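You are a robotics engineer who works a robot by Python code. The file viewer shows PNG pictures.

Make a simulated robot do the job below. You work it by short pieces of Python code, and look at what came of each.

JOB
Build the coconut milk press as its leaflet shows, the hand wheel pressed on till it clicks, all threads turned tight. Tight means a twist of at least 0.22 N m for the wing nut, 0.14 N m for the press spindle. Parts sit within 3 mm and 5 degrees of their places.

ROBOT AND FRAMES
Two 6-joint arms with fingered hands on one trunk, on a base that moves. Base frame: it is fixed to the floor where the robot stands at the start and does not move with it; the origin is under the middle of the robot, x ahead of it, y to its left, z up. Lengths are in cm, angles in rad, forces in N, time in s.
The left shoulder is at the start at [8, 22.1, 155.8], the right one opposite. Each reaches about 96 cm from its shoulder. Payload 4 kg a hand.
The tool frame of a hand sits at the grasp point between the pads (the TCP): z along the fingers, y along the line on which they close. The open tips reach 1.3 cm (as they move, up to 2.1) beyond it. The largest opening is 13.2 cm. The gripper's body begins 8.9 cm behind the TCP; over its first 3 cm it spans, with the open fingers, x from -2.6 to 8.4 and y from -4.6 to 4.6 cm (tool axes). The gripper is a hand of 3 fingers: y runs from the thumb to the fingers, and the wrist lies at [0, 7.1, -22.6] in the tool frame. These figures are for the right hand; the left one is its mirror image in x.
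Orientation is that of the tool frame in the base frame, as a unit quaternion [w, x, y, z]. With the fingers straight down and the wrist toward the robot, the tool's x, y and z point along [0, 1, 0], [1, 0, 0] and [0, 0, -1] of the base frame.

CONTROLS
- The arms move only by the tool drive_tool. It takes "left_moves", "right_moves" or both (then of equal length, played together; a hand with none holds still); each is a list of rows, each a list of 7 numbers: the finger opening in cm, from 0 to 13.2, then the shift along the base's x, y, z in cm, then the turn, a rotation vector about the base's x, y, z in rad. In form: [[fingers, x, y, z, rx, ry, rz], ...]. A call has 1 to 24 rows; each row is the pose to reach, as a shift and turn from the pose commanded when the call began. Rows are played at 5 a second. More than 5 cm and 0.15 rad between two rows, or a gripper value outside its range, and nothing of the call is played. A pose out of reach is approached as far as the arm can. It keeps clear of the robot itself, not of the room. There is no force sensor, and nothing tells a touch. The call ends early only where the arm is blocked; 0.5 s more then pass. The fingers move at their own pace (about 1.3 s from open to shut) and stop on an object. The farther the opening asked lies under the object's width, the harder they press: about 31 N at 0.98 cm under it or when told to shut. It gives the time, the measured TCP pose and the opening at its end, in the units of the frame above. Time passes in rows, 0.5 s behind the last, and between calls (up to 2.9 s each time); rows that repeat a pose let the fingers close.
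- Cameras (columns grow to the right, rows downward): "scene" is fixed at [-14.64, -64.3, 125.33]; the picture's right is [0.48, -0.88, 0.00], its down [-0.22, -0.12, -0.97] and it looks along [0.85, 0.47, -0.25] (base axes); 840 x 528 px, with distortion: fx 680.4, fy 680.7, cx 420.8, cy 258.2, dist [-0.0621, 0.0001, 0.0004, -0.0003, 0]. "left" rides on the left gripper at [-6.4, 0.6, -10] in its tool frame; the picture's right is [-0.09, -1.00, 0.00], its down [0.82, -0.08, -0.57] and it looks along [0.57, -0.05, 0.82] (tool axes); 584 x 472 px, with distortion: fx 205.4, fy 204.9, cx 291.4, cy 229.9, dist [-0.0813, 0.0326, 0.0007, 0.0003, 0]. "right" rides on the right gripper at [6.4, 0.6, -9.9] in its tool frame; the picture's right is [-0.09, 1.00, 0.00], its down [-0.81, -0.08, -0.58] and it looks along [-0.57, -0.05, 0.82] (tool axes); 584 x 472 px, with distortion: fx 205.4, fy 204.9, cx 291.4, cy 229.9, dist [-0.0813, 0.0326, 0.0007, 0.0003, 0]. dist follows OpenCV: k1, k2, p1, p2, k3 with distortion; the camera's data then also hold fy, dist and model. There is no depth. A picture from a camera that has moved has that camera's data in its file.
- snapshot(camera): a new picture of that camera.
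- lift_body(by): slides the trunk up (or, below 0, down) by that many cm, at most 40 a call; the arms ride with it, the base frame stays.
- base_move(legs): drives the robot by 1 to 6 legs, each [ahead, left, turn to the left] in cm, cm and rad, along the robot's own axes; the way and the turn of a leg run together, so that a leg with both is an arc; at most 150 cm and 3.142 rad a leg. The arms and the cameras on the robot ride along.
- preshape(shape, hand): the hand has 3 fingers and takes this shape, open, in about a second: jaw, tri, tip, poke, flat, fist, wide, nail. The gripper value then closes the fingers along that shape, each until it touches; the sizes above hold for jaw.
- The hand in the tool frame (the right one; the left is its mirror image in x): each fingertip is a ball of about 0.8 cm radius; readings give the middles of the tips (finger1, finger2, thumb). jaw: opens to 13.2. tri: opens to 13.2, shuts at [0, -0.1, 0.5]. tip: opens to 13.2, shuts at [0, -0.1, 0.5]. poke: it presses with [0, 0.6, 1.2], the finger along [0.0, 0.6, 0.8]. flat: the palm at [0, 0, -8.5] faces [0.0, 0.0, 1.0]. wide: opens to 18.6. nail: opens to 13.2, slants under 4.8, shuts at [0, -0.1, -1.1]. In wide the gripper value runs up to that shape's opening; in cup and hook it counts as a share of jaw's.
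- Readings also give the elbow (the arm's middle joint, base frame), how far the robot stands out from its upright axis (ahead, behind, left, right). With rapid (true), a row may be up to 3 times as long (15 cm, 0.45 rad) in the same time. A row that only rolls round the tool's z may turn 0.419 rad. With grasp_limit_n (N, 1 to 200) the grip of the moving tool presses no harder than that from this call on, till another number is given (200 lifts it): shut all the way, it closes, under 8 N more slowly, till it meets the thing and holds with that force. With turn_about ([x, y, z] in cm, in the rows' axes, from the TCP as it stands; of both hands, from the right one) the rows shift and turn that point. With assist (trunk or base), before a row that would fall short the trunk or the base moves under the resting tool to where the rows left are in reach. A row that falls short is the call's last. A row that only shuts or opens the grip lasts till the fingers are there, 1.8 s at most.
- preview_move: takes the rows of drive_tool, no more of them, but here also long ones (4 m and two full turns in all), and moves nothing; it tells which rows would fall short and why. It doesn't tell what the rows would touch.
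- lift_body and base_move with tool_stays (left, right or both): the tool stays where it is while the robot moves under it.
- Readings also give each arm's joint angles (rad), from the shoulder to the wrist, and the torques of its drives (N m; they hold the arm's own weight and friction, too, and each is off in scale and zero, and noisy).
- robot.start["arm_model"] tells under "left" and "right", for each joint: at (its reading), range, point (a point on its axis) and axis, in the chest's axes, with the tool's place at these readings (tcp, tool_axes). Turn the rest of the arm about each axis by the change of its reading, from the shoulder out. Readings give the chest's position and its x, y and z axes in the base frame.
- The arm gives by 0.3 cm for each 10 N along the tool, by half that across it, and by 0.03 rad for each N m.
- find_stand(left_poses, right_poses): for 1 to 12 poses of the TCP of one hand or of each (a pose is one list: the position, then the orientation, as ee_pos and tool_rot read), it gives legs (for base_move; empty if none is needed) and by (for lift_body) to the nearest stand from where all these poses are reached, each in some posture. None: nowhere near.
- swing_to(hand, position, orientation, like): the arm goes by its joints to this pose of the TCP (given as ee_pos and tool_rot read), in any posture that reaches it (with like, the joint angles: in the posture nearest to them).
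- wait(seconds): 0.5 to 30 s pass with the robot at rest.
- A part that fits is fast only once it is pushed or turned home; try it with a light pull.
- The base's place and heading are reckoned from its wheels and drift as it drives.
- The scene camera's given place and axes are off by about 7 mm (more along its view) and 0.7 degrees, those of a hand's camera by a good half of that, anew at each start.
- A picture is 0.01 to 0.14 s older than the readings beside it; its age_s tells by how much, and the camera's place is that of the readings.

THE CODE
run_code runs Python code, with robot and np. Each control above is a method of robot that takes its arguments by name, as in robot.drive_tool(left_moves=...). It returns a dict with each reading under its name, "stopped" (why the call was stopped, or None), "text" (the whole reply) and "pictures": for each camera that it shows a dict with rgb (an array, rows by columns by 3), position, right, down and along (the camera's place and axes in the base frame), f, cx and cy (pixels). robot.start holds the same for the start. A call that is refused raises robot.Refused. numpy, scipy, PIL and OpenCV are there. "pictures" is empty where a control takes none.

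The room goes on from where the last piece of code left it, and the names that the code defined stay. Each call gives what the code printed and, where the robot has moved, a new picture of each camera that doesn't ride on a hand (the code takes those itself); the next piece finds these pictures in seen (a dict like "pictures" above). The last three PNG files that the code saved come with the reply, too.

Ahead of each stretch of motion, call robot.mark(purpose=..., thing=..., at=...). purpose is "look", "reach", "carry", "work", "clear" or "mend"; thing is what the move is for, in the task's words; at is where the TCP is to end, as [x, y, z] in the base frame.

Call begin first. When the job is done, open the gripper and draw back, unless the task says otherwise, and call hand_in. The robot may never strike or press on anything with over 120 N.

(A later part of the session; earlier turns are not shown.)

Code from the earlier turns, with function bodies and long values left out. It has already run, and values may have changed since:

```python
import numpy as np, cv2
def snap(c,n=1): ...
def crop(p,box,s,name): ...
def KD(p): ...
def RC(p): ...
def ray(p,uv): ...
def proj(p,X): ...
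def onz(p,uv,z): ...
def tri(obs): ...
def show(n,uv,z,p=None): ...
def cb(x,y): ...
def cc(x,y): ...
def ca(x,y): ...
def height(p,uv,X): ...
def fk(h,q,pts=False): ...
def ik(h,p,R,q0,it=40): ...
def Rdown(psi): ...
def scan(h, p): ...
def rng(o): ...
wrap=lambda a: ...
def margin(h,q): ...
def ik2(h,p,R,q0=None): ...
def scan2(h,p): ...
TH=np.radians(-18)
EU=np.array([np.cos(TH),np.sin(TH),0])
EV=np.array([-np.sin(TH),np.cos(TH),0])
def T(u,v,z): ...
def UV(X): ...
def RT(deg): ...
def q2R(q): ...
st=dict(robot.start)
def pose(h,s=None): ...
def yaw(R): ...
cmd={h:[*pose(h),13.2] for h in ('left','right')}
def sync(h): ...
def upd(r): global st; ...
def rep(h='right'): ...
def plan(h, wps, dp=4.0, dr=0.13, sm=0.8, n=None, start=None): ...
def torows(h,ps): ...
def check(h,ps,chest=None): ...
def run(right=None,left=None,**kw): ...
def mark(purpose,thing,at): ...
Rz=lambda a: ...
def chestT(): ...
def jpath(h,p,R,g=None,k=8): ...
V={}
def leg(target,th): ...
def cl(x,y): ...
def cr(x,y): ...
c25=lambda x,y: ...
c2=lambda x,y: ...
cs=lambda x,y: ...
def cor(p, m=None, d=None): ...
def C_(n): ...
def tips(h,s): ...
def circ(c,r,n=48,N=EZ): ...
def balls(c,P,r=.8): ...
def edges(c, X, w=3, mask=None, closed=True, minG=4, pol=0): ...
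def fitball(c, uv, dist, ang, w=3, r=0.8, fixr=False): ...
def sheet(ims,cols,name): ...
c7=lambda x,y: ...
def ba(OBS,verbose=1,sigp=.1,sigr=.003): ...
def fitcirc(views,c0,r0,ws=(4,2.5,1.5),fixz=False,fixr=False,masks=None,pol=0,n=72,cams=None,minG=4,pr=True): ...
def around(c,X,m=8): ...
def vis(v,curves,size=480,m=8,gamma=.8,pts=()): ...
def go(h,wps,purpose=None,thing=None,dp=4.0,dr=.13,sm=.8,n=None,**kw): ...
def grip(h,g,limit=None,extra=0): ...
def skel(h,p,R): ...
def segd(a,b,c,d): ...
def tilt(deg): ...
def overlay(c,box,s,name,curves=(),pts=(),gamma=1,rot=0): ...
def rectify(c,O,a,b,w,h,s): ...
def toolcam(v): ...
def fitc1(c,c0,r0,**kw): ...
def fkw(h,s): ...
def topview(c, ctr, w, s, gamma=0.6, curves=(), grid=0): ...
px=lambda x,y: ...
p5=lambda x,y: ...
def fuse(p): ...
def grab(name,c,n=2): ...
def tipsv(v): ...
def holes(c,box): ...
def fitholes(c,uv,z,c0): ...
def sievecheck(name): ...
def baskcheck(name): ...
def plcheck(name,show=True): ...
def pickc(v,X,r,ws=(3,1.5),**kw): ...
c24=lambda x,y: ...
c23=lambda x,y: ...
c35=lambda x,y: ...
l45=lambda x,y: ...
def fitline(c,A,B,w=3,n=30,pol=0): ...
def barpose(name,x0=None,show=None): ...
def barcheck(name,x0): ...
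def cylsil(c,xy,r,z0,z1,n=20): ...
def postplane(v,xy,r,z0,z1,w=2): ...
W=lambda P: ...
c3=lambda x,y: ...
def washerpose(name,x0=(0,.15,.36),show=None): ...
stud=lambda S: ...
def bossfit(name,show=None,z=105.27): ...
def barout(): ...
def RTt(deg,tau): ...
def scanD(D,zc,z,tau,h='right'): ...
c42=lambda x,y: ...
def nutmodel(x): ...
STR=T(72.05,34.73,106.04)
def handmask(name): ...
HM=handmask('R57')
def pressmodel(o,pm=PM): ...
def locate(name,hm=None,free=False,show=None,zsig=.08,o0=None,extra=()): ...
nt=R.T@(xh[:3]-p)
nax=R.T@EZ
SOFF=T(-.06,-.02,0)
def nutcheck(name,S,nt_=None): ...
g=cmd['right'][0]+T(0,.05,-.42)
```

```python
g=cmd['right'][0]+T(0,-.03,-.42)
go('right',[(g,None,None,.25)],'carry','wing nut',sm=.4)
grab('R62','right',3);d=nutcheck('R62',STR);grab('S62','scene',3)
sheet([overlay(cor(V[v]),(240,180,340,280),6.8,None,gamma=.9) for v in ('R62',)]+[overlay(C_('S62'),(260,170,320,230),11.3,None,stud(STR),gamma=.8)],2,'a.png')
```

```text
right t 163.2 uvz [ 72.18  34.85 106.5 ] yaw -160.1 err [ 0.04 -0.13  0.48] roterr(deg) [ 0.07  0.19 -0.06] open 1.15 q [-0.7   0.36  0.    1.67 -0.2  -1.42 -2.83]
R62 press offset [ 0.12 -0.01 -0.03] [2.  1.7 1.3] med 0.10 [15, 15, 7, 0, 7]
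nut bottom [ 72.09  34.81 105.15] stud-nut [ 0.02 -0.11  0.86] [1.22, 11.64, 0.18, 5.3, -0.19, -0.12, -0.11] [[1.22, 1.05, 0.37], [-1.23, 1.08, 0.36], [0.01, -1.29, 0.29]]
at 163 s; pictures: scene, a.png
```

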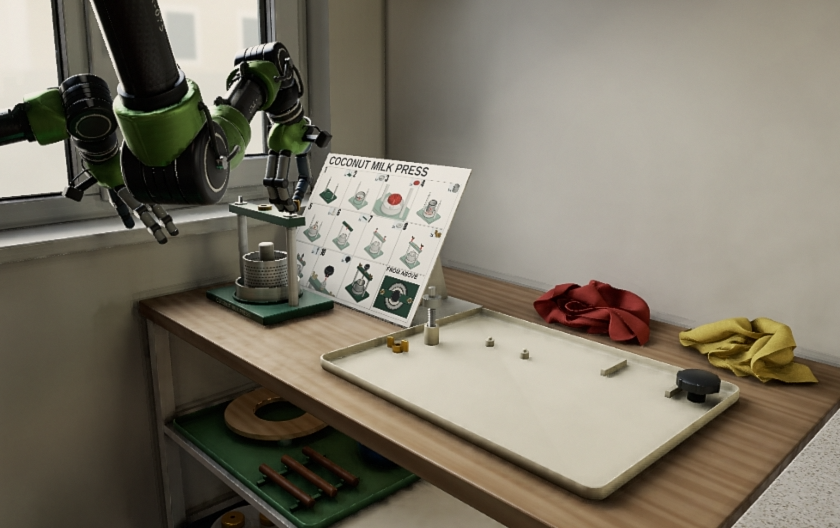

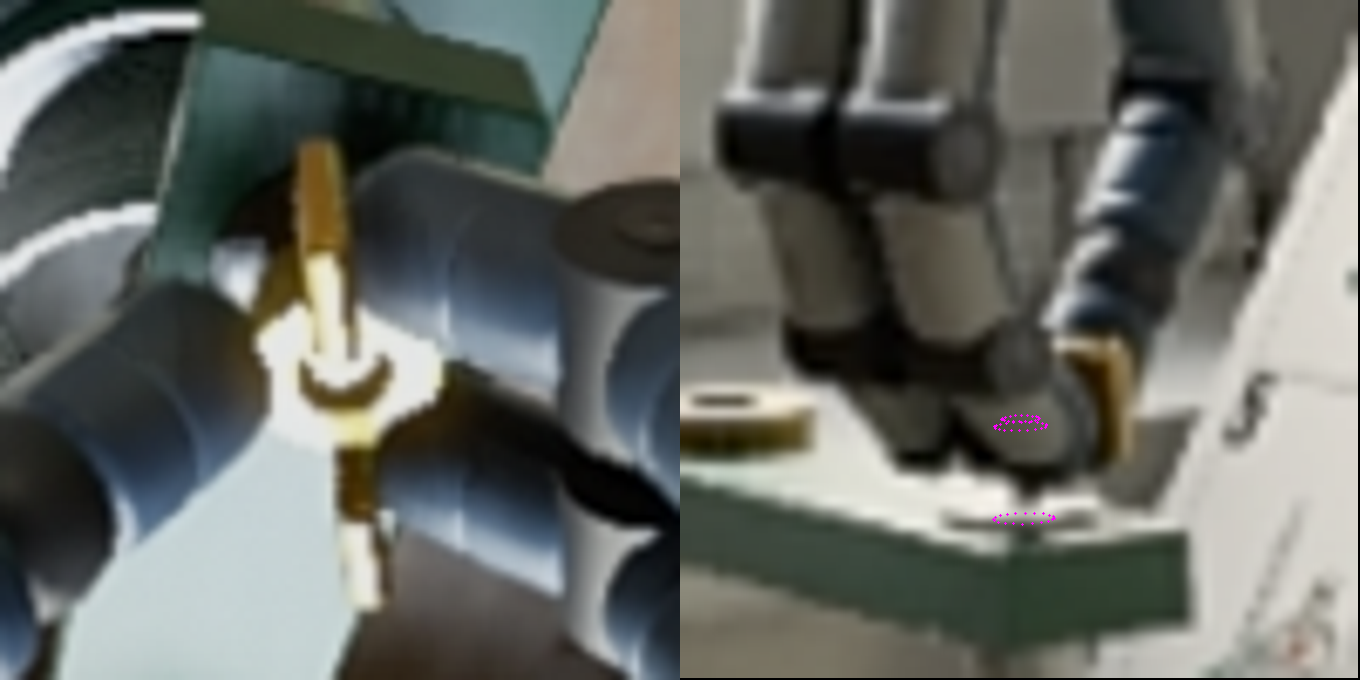

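```python
def arc(ax,z0,z1,p0,p1,tau,off,g,step=8.0,ease=True):
    n=int(np.ceil(abs(p1-p0)/step))+(1 if ease else 0);v=np.ones(n)
    if ease and n>2: v[0]=v[-1]=.5
    s=np.cumsum(v)/v.sum();o=[]
    for t in s:
        R=RTt(p0+(p1-p0)*t,tau);p=np.r_[ax[:2],0]-R@off;p[2]=z0+(z1-z0)*t;o.append((p,R,g))
    return o
AXR=cmd['right'][0]+cmd['right'][1]@nt;print(UV(AXR))
ps=arc(AXR,106.25,106.15,200,107,3,nt,0);print(check('right',ps)[0])
mark('work','wing nut',ps[-1][0])
run(right=ps);rep();print(st['right_fingertips'],st['right_joint torques'])
grab('R63','right',3);grab('S63','scene',3);grab('L63','left',3)
sheet([overlay(cor(V[v]),(240,180,340,280),6.8,None,gamma=.9) for v in ('R63',)]+[overlay(C_('S63'),(260,170,320,230),11.3,None,stud(STR),gamma=.8),overlay(cor(V['R63']),(150,100,430,380),2.43,None,barout(),gamma=.9)],2,'a.png')
```

```text
[ 71.97  34.91 105.68]
[ 0.24  0.37  0.5   0.47  0.41  0.35  0.29  0.22  0.15  0.08  0.01 -0.05 -0.09]
right t 166.0 uvz [ 72.01  34.55 106.41] yaw 118.0 err [-0.02 -0.18  0.26] roterr(deg) [ 0.25 -0.44 10.97] open 1.08 q [-0.76  0.53  0.    1.4  -0.7  -2.01 -1.58]
[[1.19, 0.94, 0.5], [-1.18, 1.14, 0.5], [0.01, -1.29, 0.29]] [1.16, 18.54, 0.35, 6.88, -0.02, 0.5, 0.21]
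at 166 s; pictures: scene, a.png
```

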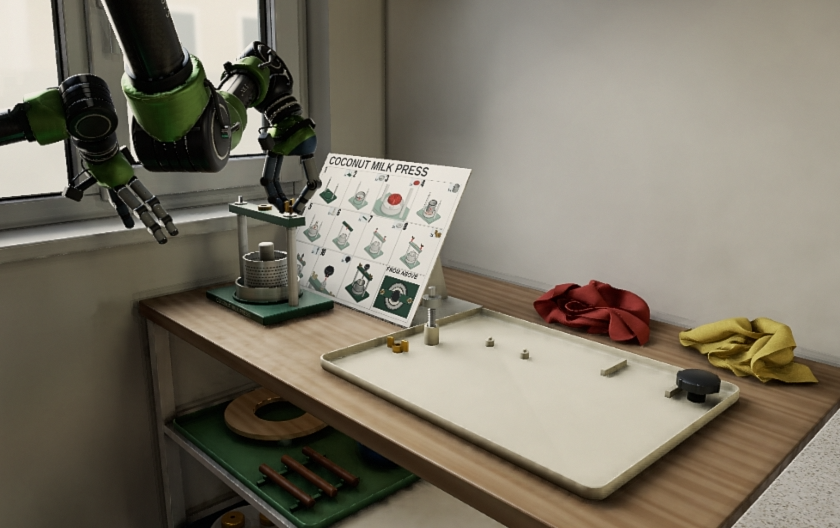

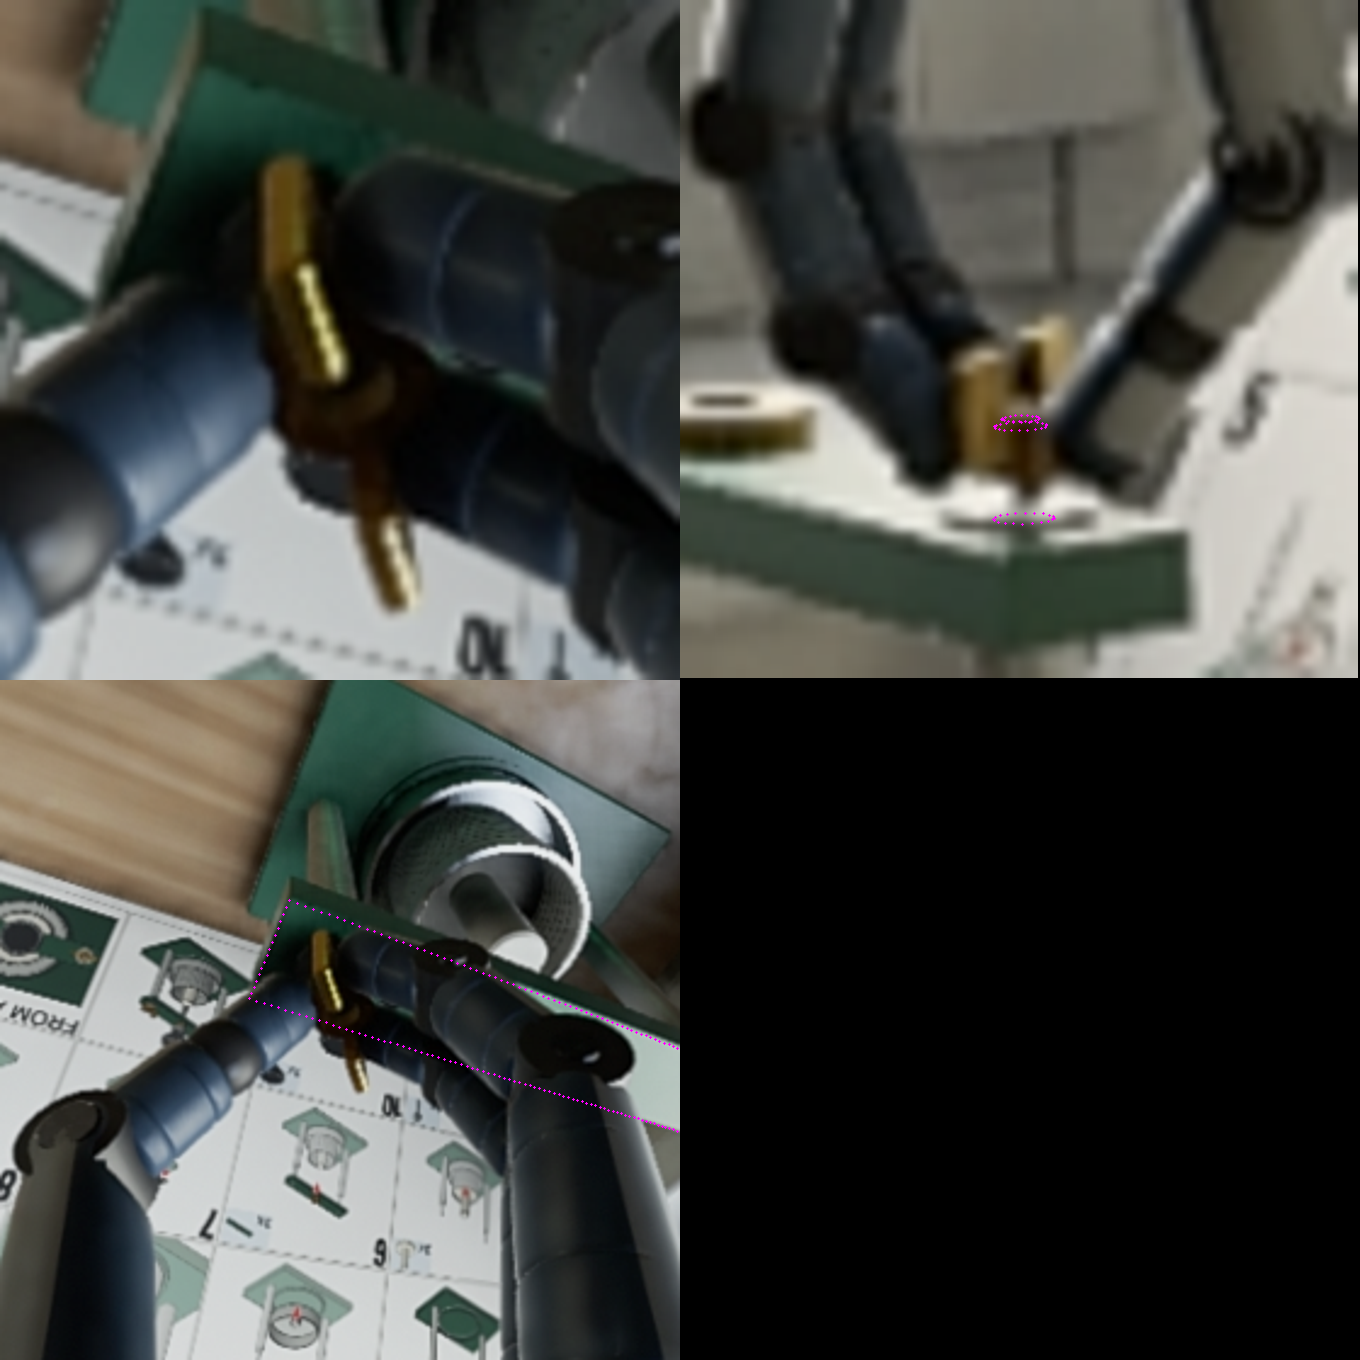

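```python
print(robot.preview_move(right_moves=[[0,0,0,0,0,0,0]])['text']);print(tips('right',st), cmd['right'][0]+np.array(st['right_fingertips'])@cmd['right'][1].T)
R118=RTt(118,3);pp=np.r_[AXR[:2],0]-R118@nt;pp[2]=106.16;print(pp+np.array(st['right_fingertips'])@R118.T)
```

```text
every row is in reach
right fingertips at the last pose, as now bent (base frame): [[78.0, 11.4, 105.6], [80.4, 11.9, 105.7], [79.6, 9.4, 105.7]]
[[ 77.82  11.36 105.95]
 [ 80.12  11.96 105.98]
 [ 79.37   9.36 106.05]] [[ 78.06  11.77 105.7 ]
 [ 80.43  11.92 105.71]
 [ 79.2    9.51 105.79]]
[[ 77.93  11.53 105.71]
 [ 80.23  12.13 105.72]
 [ 79.48   9.53 105.8 ]]
at 166 s; pictures: scene
```

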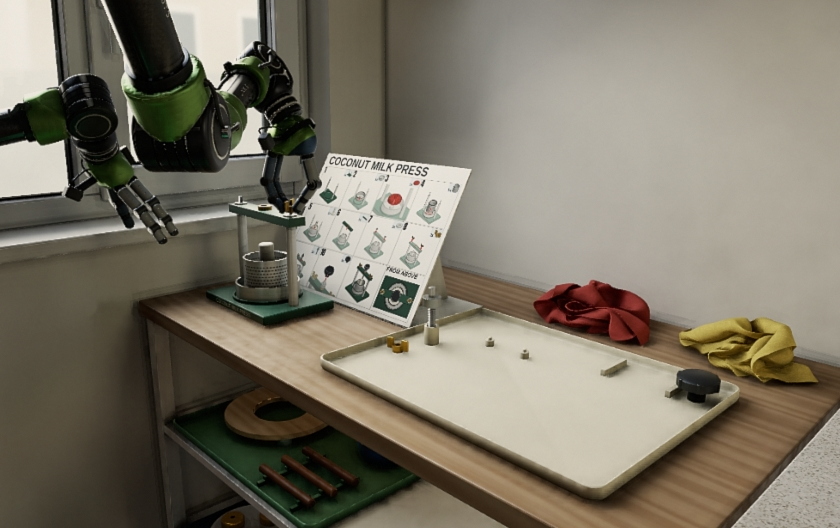

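```python
print(st['text'])
for n,c in (('R64','right'),('L64','left'),('S64','scene')): grab(n,c)
ims=[overlay(C_('R64'),(170,110,410,350),3,None,gamma=.8), vis('L64',[circ(STR-[0,0,0],4,4),circ(STR+[0,0,3],4,4)],720), vis('S64',[circ(STR-[0,0,0],4,4),circ(STR+[0,0,3],4,4)],720)]
sheet(ims,2,'a.png')
```

```text
t: 166.0
left_ee_pos: [63.88, 29.63, 103.15]
left_tool_rot: [0.041, 0.963, -0.137, 0.23]
left_opening: 13.21
left_shape: jaw
left_fingertips: [[-1.26, 7.33, 0.48], [1.14, 7.3, 0.51], [-0.06, -7.49, 0.42]]
left_joint angles: [-0.353, -0.688, 0.0, 2.473, -0.801, -1.637, -1.124]
left_joint torques: [-0.43, -2.51, -0.18, 7.27, -0.67, 0.03, 0.59]
left_elbow: [25.44, 47.33, 119.94]
right_ee_pos: [79.16, 10.61, 106.41]
right_tool_rot: [0.002, -0.087, 0.996, 0.027]
right_opening: 1.08
right_shape: jaw
right_fingertips: [[1.19, 0.94, 0.5], [-1.18, 1.14, 0.5], [0.01, -1.29, 0.29]]
right_joint angles: [-0.764, 0.529, 0.0, 1.401, -0.698, -2.011, -1.58]
right_joint torques: [1.16, 18.54, 0.35, 6.88, -0.02, 0.5, 0.21]
right_elbow: [47.79, 2.36, 120.88]
right hand out of reach, approached as far as the arm can: row 12 (row 12: joint 5 at its end (1 is at the shoulder); short by 0.1 cm and 0.122 rad)
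right joints allow a turn about the tool's z of: [0.0, -1.571]
trunk travel left (down, up): [-76.4, 7.6]
robot x, y, heading: [27.13, 15.96, -0.319]
stands out: [55.4, 29.0, 36.1, 32.1]
chest position: [27.16, 15.91, 151.39]
chest axes: [[0.9493, -0.3144, -0.0003], [0.3144, 0.9493, -0.0006], [0.0005, 0.0005, 1.0]]
at 166 s; pictures: a.png
```

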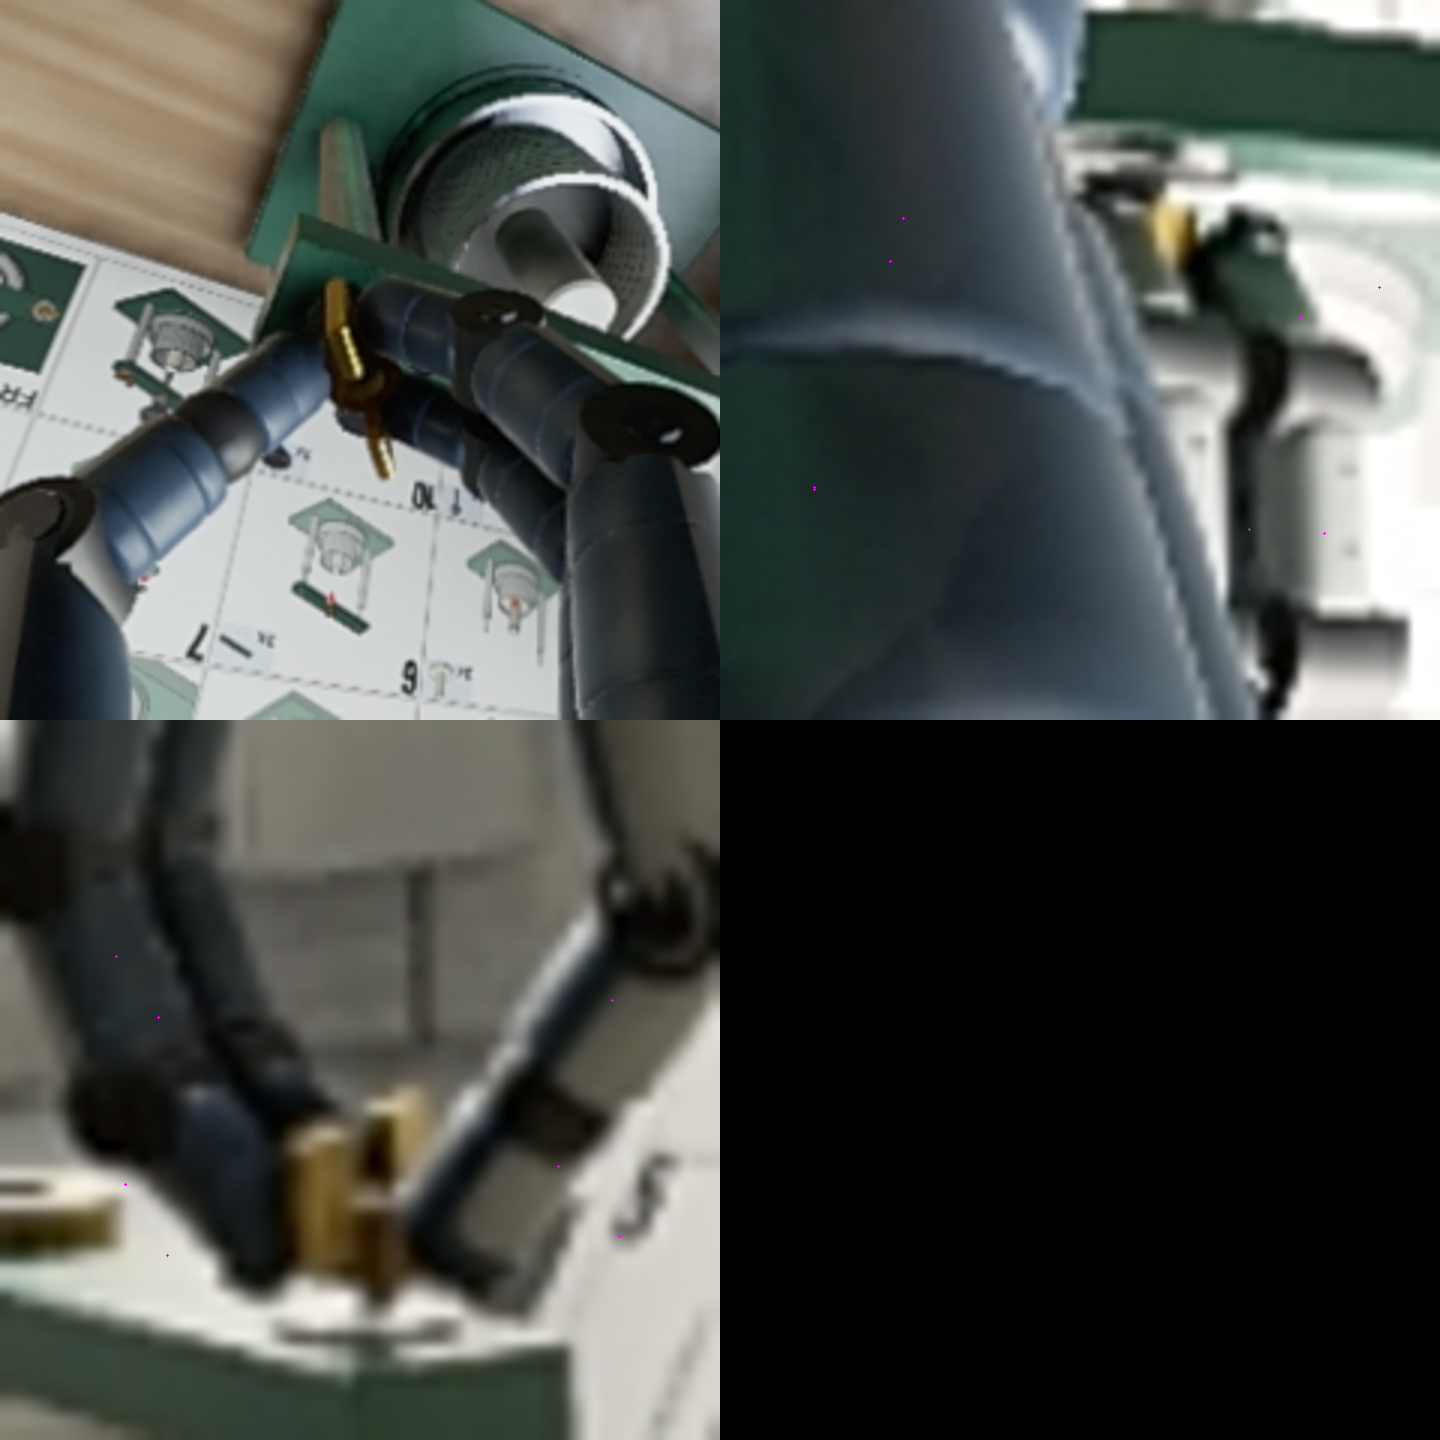

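```python
cmd['right']=[pp+np.array([.12,-.16,-.07]),R118,0]
def thumbpose(S,th,rho,z,psi,g=10.5,tau=0):
    R=RTt(psi,tau);tt=np.array([0,-(g/2+.87),.42]);a=np.radians(th)
    X=np.r_[S[:2],z]+rho*(np.cos(a)*EU+np.sin(a)*EV)
    return (X-R@tt,R,g)
AX=STR+SOFF
print(UV(AX),AXR)
AXc=np.r_[AXR[:2],0]
p0=cmd['right'][0]
ps=[(p0+[0,0,.25],R118,2.8)]
# opening leads the shift
seq=[(5.0,2.8,298,2.0,106.55,120,2.5),(7.0,4.4,296,1.95,106.8,125,2),(9.0,6.3,292,1.9,106.9,131,1.5),(10.5,8.2,286,1.9,106.9,137,1),(10.5,9.7,279,1.9,106.9,142,.4),(10.5,10.5,272,1.9,106.9,145,0),(10.5,10.5,266,1.9,106.9,145,0)]
for g,ge,th,rho,z,psi,tau in seq:
    p,R,_=thumbpose(AXc,th,rho,z,psi,ge,tau);ps.append((p,R,g))
m,q=check('right',ps);print(m)
for p,R,g in ps: print(UV(p),g)
circle=[thumbpose(AXc,th,1.9,106.6,145) for th in range(266,-100,-30)]
print(check('right',ps+circle)[0])
r=robot.preview_move(right_moves=torows('right',ps+circle));print(r['text'])
```

```text
[ 71.99  34.71 106.04] [ 79.24  10.97 105.68]
[0.01 0.01 0.03 0.07 0.11 0.14 0.15 0.15]
[ 72.22  34.64 106.34] 2.8
[ 71.78  35.1  107.07] 5.0
[ 71.07  35.66 107.33] 7.0
[ 70.05  36.18 107.43] 9.0
[ 68.86  36.47 107.41] 10.5
[ 67.76  36.56 107.36] 10.5
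[ 67.02  36.53 107.32] 10.5
[ 66.82  36.53 107.32] 10.5
[0.01 0.01 0.03 0.07 0.11 0.14 0.15 0.15 0.16 0.14 0.13 0.13 0.14 0.15 0.17 0.18 0.19 0.19 0.19 0.17 0.16]
every row is in reach
right fingertips at the last pose, as now bent (base frame): [[73.3, 14.2, 106.5], [75.1, 15.7, 106.5], [75.6, 13.1, 106.7]]
at 166 s; pictures: scene
```

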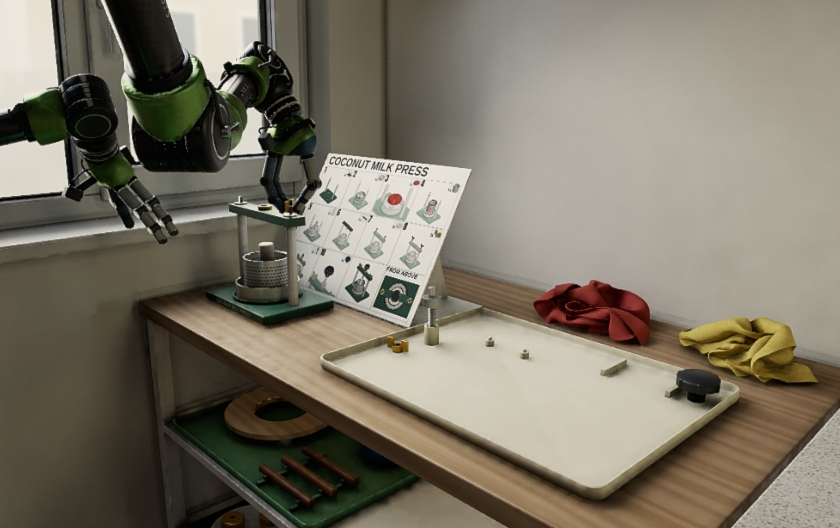

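```python
mark('reach','wing nut',ps[-1][0]);run(right=ps);rep();print(st['right_fingertips'],st['right_joint torques'])
for n,c in (('R65','right'),('L65','left'),('S65','scene')): grab(n,c,3)
print([UV(t) for t in tipsv('R65')])
def nutviews(k,S=STR,f='a.png',x=None):
    cv=[] if x is None else nutmodel(x)
    ims=[]
    for v in 'RLS':
        if v+str(k) not in V: continue
        c=C_(v+str(k));b=around(c,[circ(S-[0,0,1.5],3,8),circ(S+[0,0,2],3,8)],2);ims.append(overlay(c,b,690/max(b[2]-b[0],b[3]-b[1]),None,cv,gamma=.7))
    sheet(ims,2,f)
nutviews(65)
```

```text
right t 168.0 uvz [ 66.76  36.64 107.29] yaw 145.1 err [-0.06  0.12 -0.03] roterr(deg) [0.25 0.04 0.09] open 10.45 q [-0.89  0.41  0.    1.62 -0.73 -1.87 -1.93]
[[1.2, 6.08, 0.51], [-1.28, 5.95, 0.53], [0.03, -6.2, 0.4]] [1.09, 15.98, 0.33, 8.47, -0.62, -0.09, -0.12]
[array([ 61.15,  39.13, 106.86]), array([ 62.68,  41.09, 106.85]), array([ 71.89,  33.06, 106.94])]
at 168 s; pictures: scene, a.png
```

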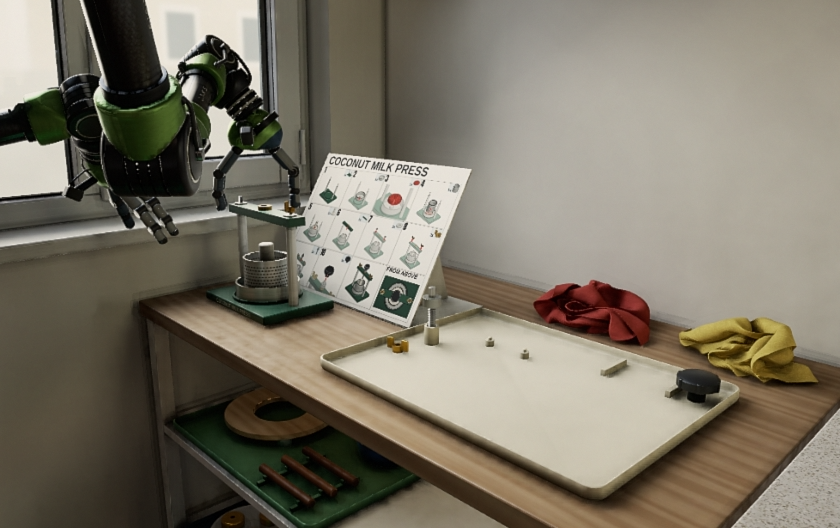

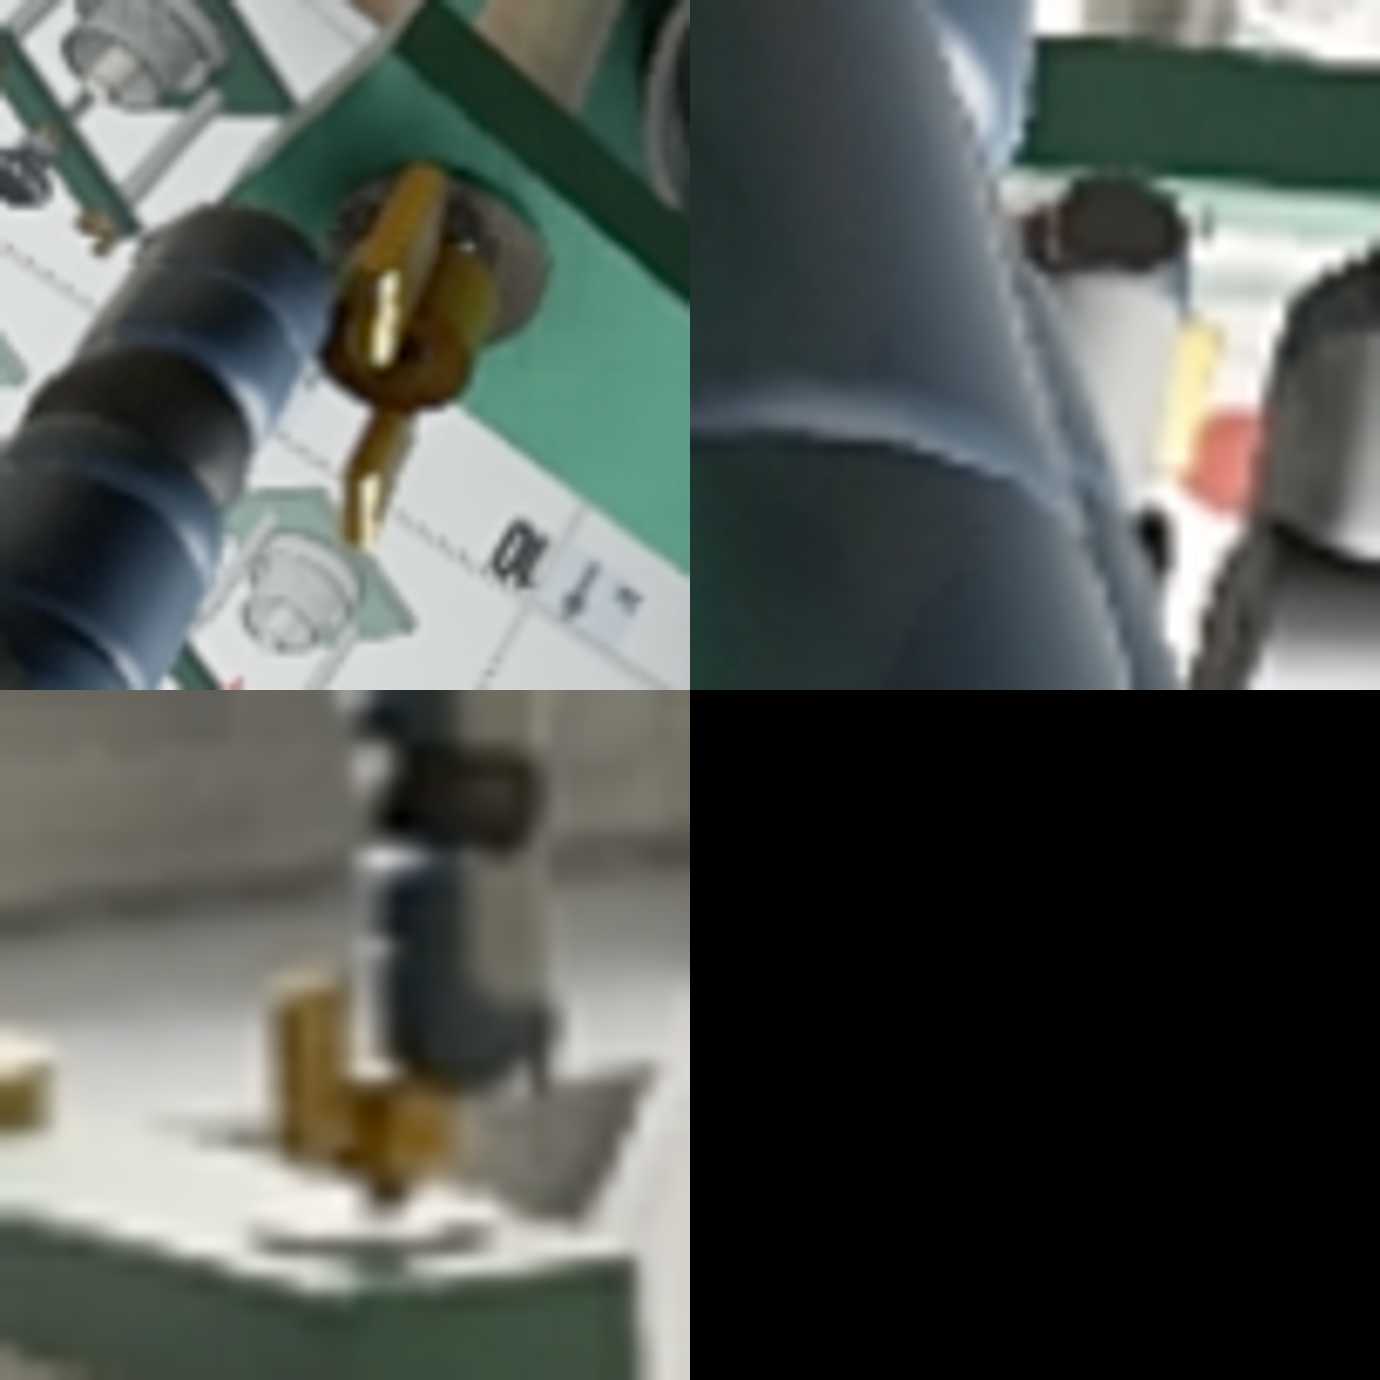

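```python
def nutm(Sxy,zb,wang):
    return np.r_[Sxy[:2],zb+1.03,np.radians(wang)+TH]
c=C_('R65')
o=locate('R65')
x=nutm(AX+o,105.25,38)
b=around(c,[circ(STR-[0,0,1.5],2,8),circ(STR+[0,0,2],2,8)],2)
im1=overlay(c,b,1000/max(b[2]-b[0],b[3]-b[1]),'a.png',nutmodel(x)+[circ(np.r_[(AX+o)[:2],104.72],1.2,40),circ(np.r_[(AX+o)[:2],105.25],.85,30)],gamma=.55)
im1=overlay(c,b,1000/max(b[2]-b[0],b[3]-b[1]),'b.png',gamma=.55)
print(b)
```

```text
R65 press offset [ 0.02 -0.14 -0.  ] [2.   1.7  1.31] med 0.10 [73, 90, 8, 7, 40]
(170, 211, 247, 288)
at 168 s; pictures: a.png, b.png
```

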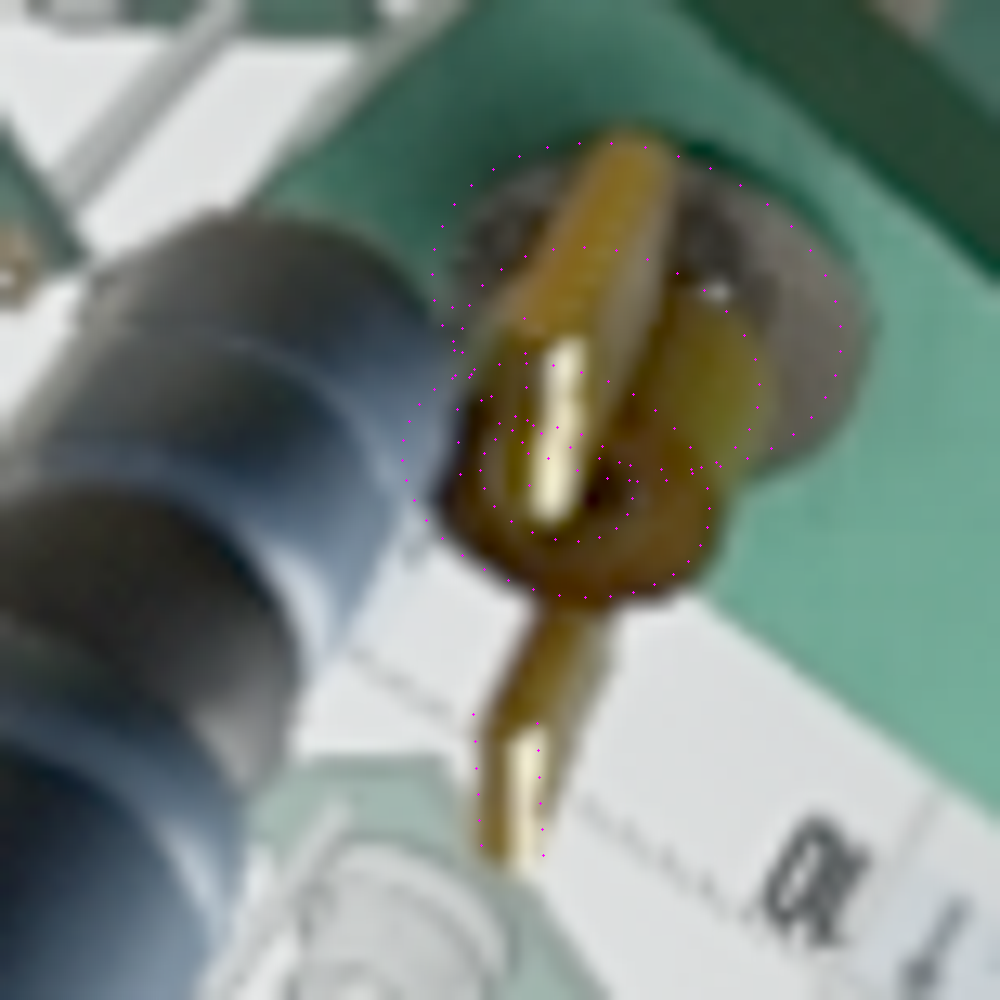

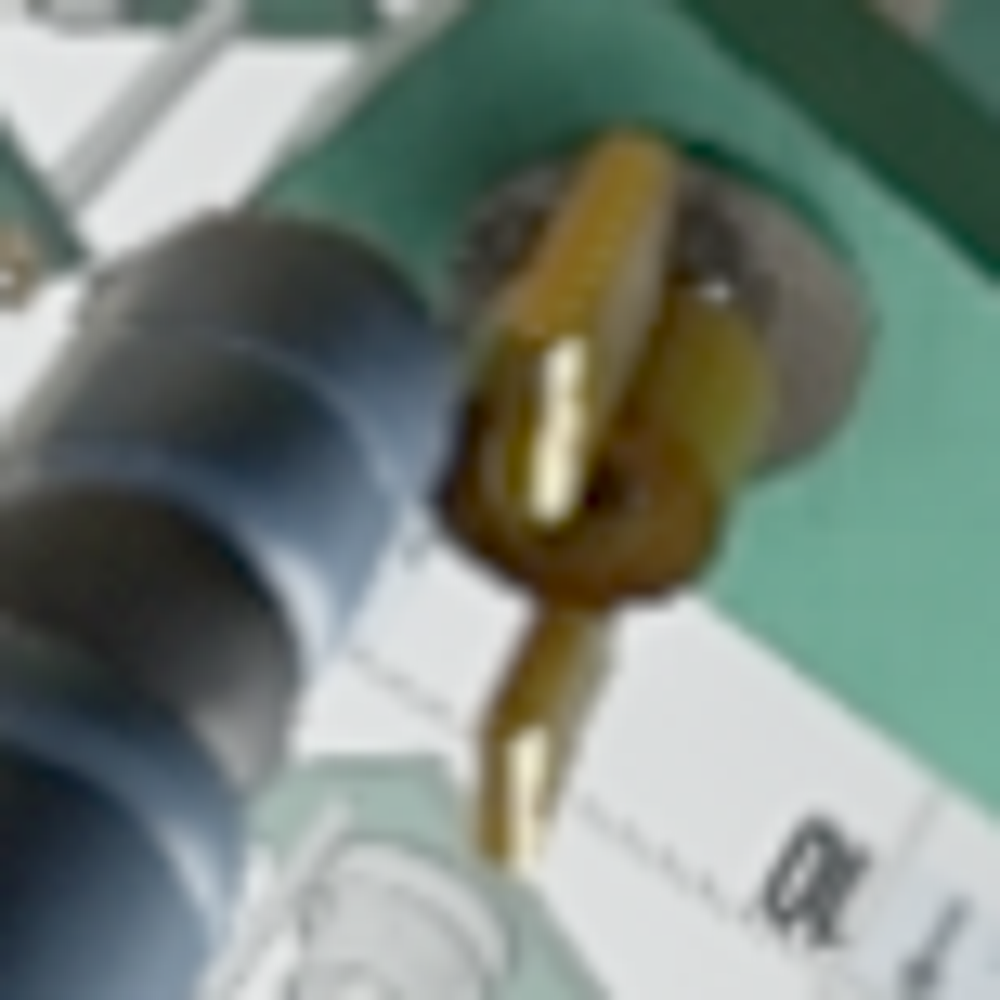

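```python
AXc=T(72.0,34.66,0)
def thumbpose(S,th,rho,z,psi,g=10.5,tau=0):
    R=RTt(psi,tau);tt=np.array([0.02,-(g/2+.93),.42]);a=np.radians(th)
    X=np.r_[S[:2],z]+rho*(np.cos(a)*EU+np.sin(a)*EV)
    return (X-R@tt,R,g)
ps=[thumbpose(AXc,th,1.9,106.87,145) for th in (250,224,196,168,140,112,86,69)]
print(check('right',ps)[0])
mark('work','wing nut',ps[-1][0]);run(right=ps);rep();print(st['right_fingertips'],st['right_joint torques'])
for n,c in (('R66','right'),('S66','scene')): grab(n,c,3)
print([UV(t) for t in tipsv('R66')])
o=locate('R66')
nutviews(66,x=nutm(AX+o,105.25,38))
```

```text
[0.14 0.13 0.12 0.12 0.13 0.14 0.16 0.17]
right t 170.1 uvz [ 67.24  40.07 107.32] yaw 145.0 err [-0.39  0.07  0.03] roterr(deg) [ 0.25  0.04 -0.02] open 10.4 q [-0.92  0.48  0.    1.5  -0.73 -1.85 -1.87]
[[1.2, 6.08, 0.51], [-1.28, 5.95, 0.53], [0.04, -5.87, 0.53]] [2.48, 18.7, -0.36, 8.66, -1.0, 0.42, -0.1]
[array([ 61.65,  42.6 , 106.88]), array([ 63.18,  44.55, 106.86]), array([ 72.1 ,  36.69, 106.81])]
R66 press offset [-0.02 -0.02  0.04] [2.  1.7 1.3] med 0.14 [71, 90, 14, 10, 40]
at 170 s; pictures: scene, a.png
```

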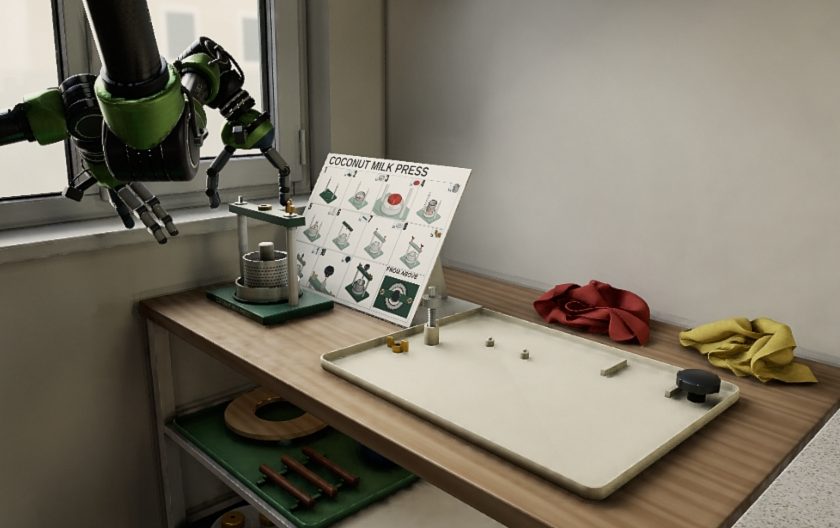

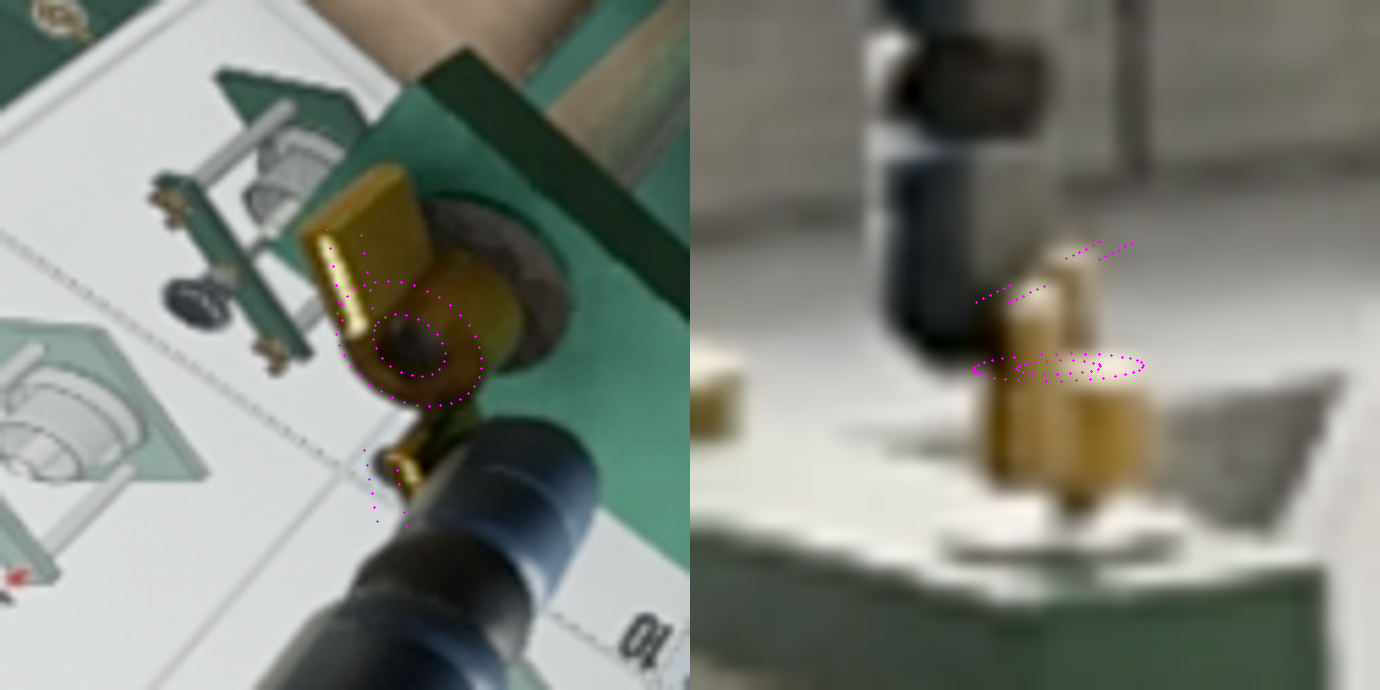

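```python
c=C_('S66');u0=proj(c,np.r_[AX[:2],105.25]);print(u0,proj(c,np.r_[AX[:2],104.72]),proj(c,np.r_[AX[:2],106.28]))
np.set_printoptions(linewidth=200)
for n in ('S64','S65','S66'):
    print(n);print(V[n]['rgb'][204:220,283:299,2])
```

```text
[289.58 211.06] [289.68 214.05] [289.37 205.25]
S64
[[  3   2  14  31  30  30   7   0   0  64 112  78  38  15   8  22]
 [  2   5  18  30  27  34  40  46  36 128 110  50  19  10  16  42]
 [  0   5  20  30  18  36  69  77  74  90  60  24  10  12  32  44]
 [  0   2  18  30  13  18  11   8  20  38  26  12  10  19  41  46]
 [  2   0  14  27  10  11   0   0  12  22   8   7  10  22  44  49]
 [  4   0  14  22  15  14   1   0  12  16   0   4  10  15  32  52]
 [  2   0  18  26  22  18   4   0  11  18   0   0   6  12  14  22]
 [  0  24  46  38  24   5   2   0  13  16  18  12   2   6  10  12]
 [ 39 124 161 112 101  70  40   8  14  52  89  80  46  28   4   7]
 [116 189 212 208 215 212 120  25  34 132 192 176 144 118  44  20]
 [205 219 223 224 223 218 137  81 114 211 223 218 216 206 132  82]
 [146 154 180 206 184 171 137 124 161 182 164 112  92 118 178 167]
 [128  72  64  70  56  54  42  42  64  80  82  71  76 124 186 190]
 [190 184 170 160 121 100  55  36  52 124 162 188 188 169 170 157]
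 [ 59  88 122 146 130 119  66  49  56  64  85  68  54  47  46  44]
 [ 29  34  40  47  52  67  30  28  30  27  31  26  26  28  27  29]]
S65
[[163  77  13  29  26  68 143  71  13  10  20  24  28  30  31  31]
 [178  84  12  26  20  62 138  79  16   5  18  22  26  27  26  34]
 [188  97  17  24  21  63 152 148  53   6   7  14  19  22  36  74]
 [194  97  15  22  17  16  29  27  15  16  12  15  29  42  74 104]
 [188 108  24  21  12  11   0   0  15  28  31  42  69  74  84  81]
 [135  85  18  23  23  18   0   0  10  16  23  49  81  75  69  69]
 [ 85  61  13  24  31  24   3   0  12  11  18  47  78  79  75  75]
 [175 132  61  49  38   4   3   5  26  28  42  55  73  74  75  75]
 [210 208 176 134 116  72  40  11  21  52  86  84  74  74  72  71]
 [209 214 215 214 218 210 117  22  28 123 182 165 129 124  81  65]
 [212 219 222 225 225 222 154  99 122 211 222 215 211 206 145  94]
 [157 162 186 210 203 199 180 166 184 194 164 107  98 129 178 169]
 [139  82  69  75  67  63  56  53  64  76  71  67  87 137 187 191]
 [199 194 186 181 149 110  60  48  58 127 162 190 192 183 180 159]
 [ 59  73 112 165 156 140  88  67  70  75  87  69  55  51  50  45]
 [ 28  29  35  45  46  52  32  32  33  30  32  28  26  27  29  30]]
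S66
[[  0   0   0   0  13  33  56  41  70 141 156 160 167 170 172 175]
 [ 26  26  15   0  11  33  60 125 162 202 202 181 174 179 183 182]
 [123 122  85   3  10  31  53  92 130 159 160 157 174 182 181 180]
 [204 198  92   7  32  31  49  40  29  42  59  91 142 146 132 121]
 [189 180  78   1  25  27  47  40  14  18  39  63  92  90  81  77]
 [135 123  61   1  23  26  42  37  15  17  34  57  80  72  67  69]
 [ 91  85  51   3  28  26  41  37  16  18  33  56  80  80  77  76]
 [174 144  75   7  24  29  40  32  19  22  39  56  74  74  77  76]
 [207 205 152  70  63  70  42  20  24  43  78  79  72  75  74  73]
 [208 213 212 206 211 204 108  17  26 114 175 162 130 126  84  67]
 [211 219 222 224 225 218 139  82 115 206 219 214 212 204 146  96]
 [156 162 186 210 199 181 140 128 169 186 160 112 103 132 180 170]
 [136  80  68  74  65  56  43  43  65  79  76  72  90 140 189 194]
 [196 189 181 176 142 111  70  58  62 124 159 188 190 182 182 163]
 [ 56  68 103 162 151 139  96  70  68  72  83  67  56  51  50  46]
 [ 23  23  29  43  43  47  32  31  31  31  32  27  27  27  30  29]]
at 170 s; pictures: none, as the robot has not moved
```

```python
def spin(S,th0,th1,z0,z1,psi,rho=1.82,step=30,g=10.5):
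    n=int(np.ceil(abs(th1-th0)/step-1e-6));return [thumbpose(S,th0+(th1-th0)*t,rho,z0+(z1-z0)*t,psi,g) for t in np.arange(1,n+1)/n]
ps=spin(AXc,69,69-720,106.85,106.6,145)
print(check('right',ps)[0].min())
mark('work','wing nut',ps[-1][0]);run(right=ps);rep();print(st['right_fingertips'],st['right_joint torques'])
for n,c in (('R67','right'),('S67','scene')): grab(n,c,3)
print([UV(t) for t in tipsv('R67')])
o=locate('R67')
nutviews(67,x=nutm(AX+o,104.95,48))
print(V['S67']['rgb'][204:220,283:299,2])
```

```text
0.12556257438221952
right t 175.6 uvz [ 67.48  40.01 107.2 ] yaw 145.0 err [-0.12  0.09  0.18] roterr(deg) [ 0.25  0.04 -0.02] open 10.22 q [-0.92  0.48  0.    1.49 -0.73 -1.85 -1.87]
[[1.2, 6.08, 0.51], [-1.28, 5.95, 0.53], [0.02, -5.81, 0.46]] [2.94, 18.64, 0.31, 8.49, -1.16, 0.47, -0.06]
[array([ 61.82,  42.51, 106.72]), array([ 63.35,  44.47, 106.7 ]), array([ 72.24,  36.65, 106.73])]
R67 press offset [ 0.04 -0.08  0.1 ] [2.  1.7 1.3] med 0.11 [72, 90, 14, 9, 40]
[[ 14  20  30  58  52  38   0   0   0  10  68  67 115 167 176 178]
 [ 46  16  17  50  53  46   8   0   0   7  69  65 119 177 185 187]
 [152  60  15  49  51  42  10   0   0   6  82  74 124 183 186 186]
 [193  88  18  46  43  32   0   0  14  10  98  93 112 150 140 133]
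 [187  87  19  41  36  27   0   5  28  21  54  65  82  93  84  83]
 [136  66  18  34  31  24   0   4  31  28  32  52  75  70  68  73]
 [ 88  47  17  25  26  26   1   0  24  24  28  52  78  79  79  80]
 [169  78  22  35  34  29   5   3  24  25  28  52  72  74  78  78]
 [202 111  33  40  29  22   4   4  25  25  31  56  76  76  75  72]
 [207 173 107  74  22   9   4   8  31  38  78 115 130 124  84  68]
 [211 217 209 180 114  97  44  43  82 118 172 201 207 200 142  93]
 [151 158 178 199 148 135  43  37 101 116 119 106 105 137 173 166]
 [136  78  59  66  44  48  24  26  54  60  61  71  92 139 181 189]
 [197 190 148 138 100  88  71  56  45  40  89 174 185 176 175 157]
 [ 56  68 100 155 134 112  78  57  45  43  87  56  53  49  49  44]
 [ 22  23  30  43  39  42  30  31  31  29  36  25  26  27  29  29]]
at 176 s; pictures: scene, a.png
```

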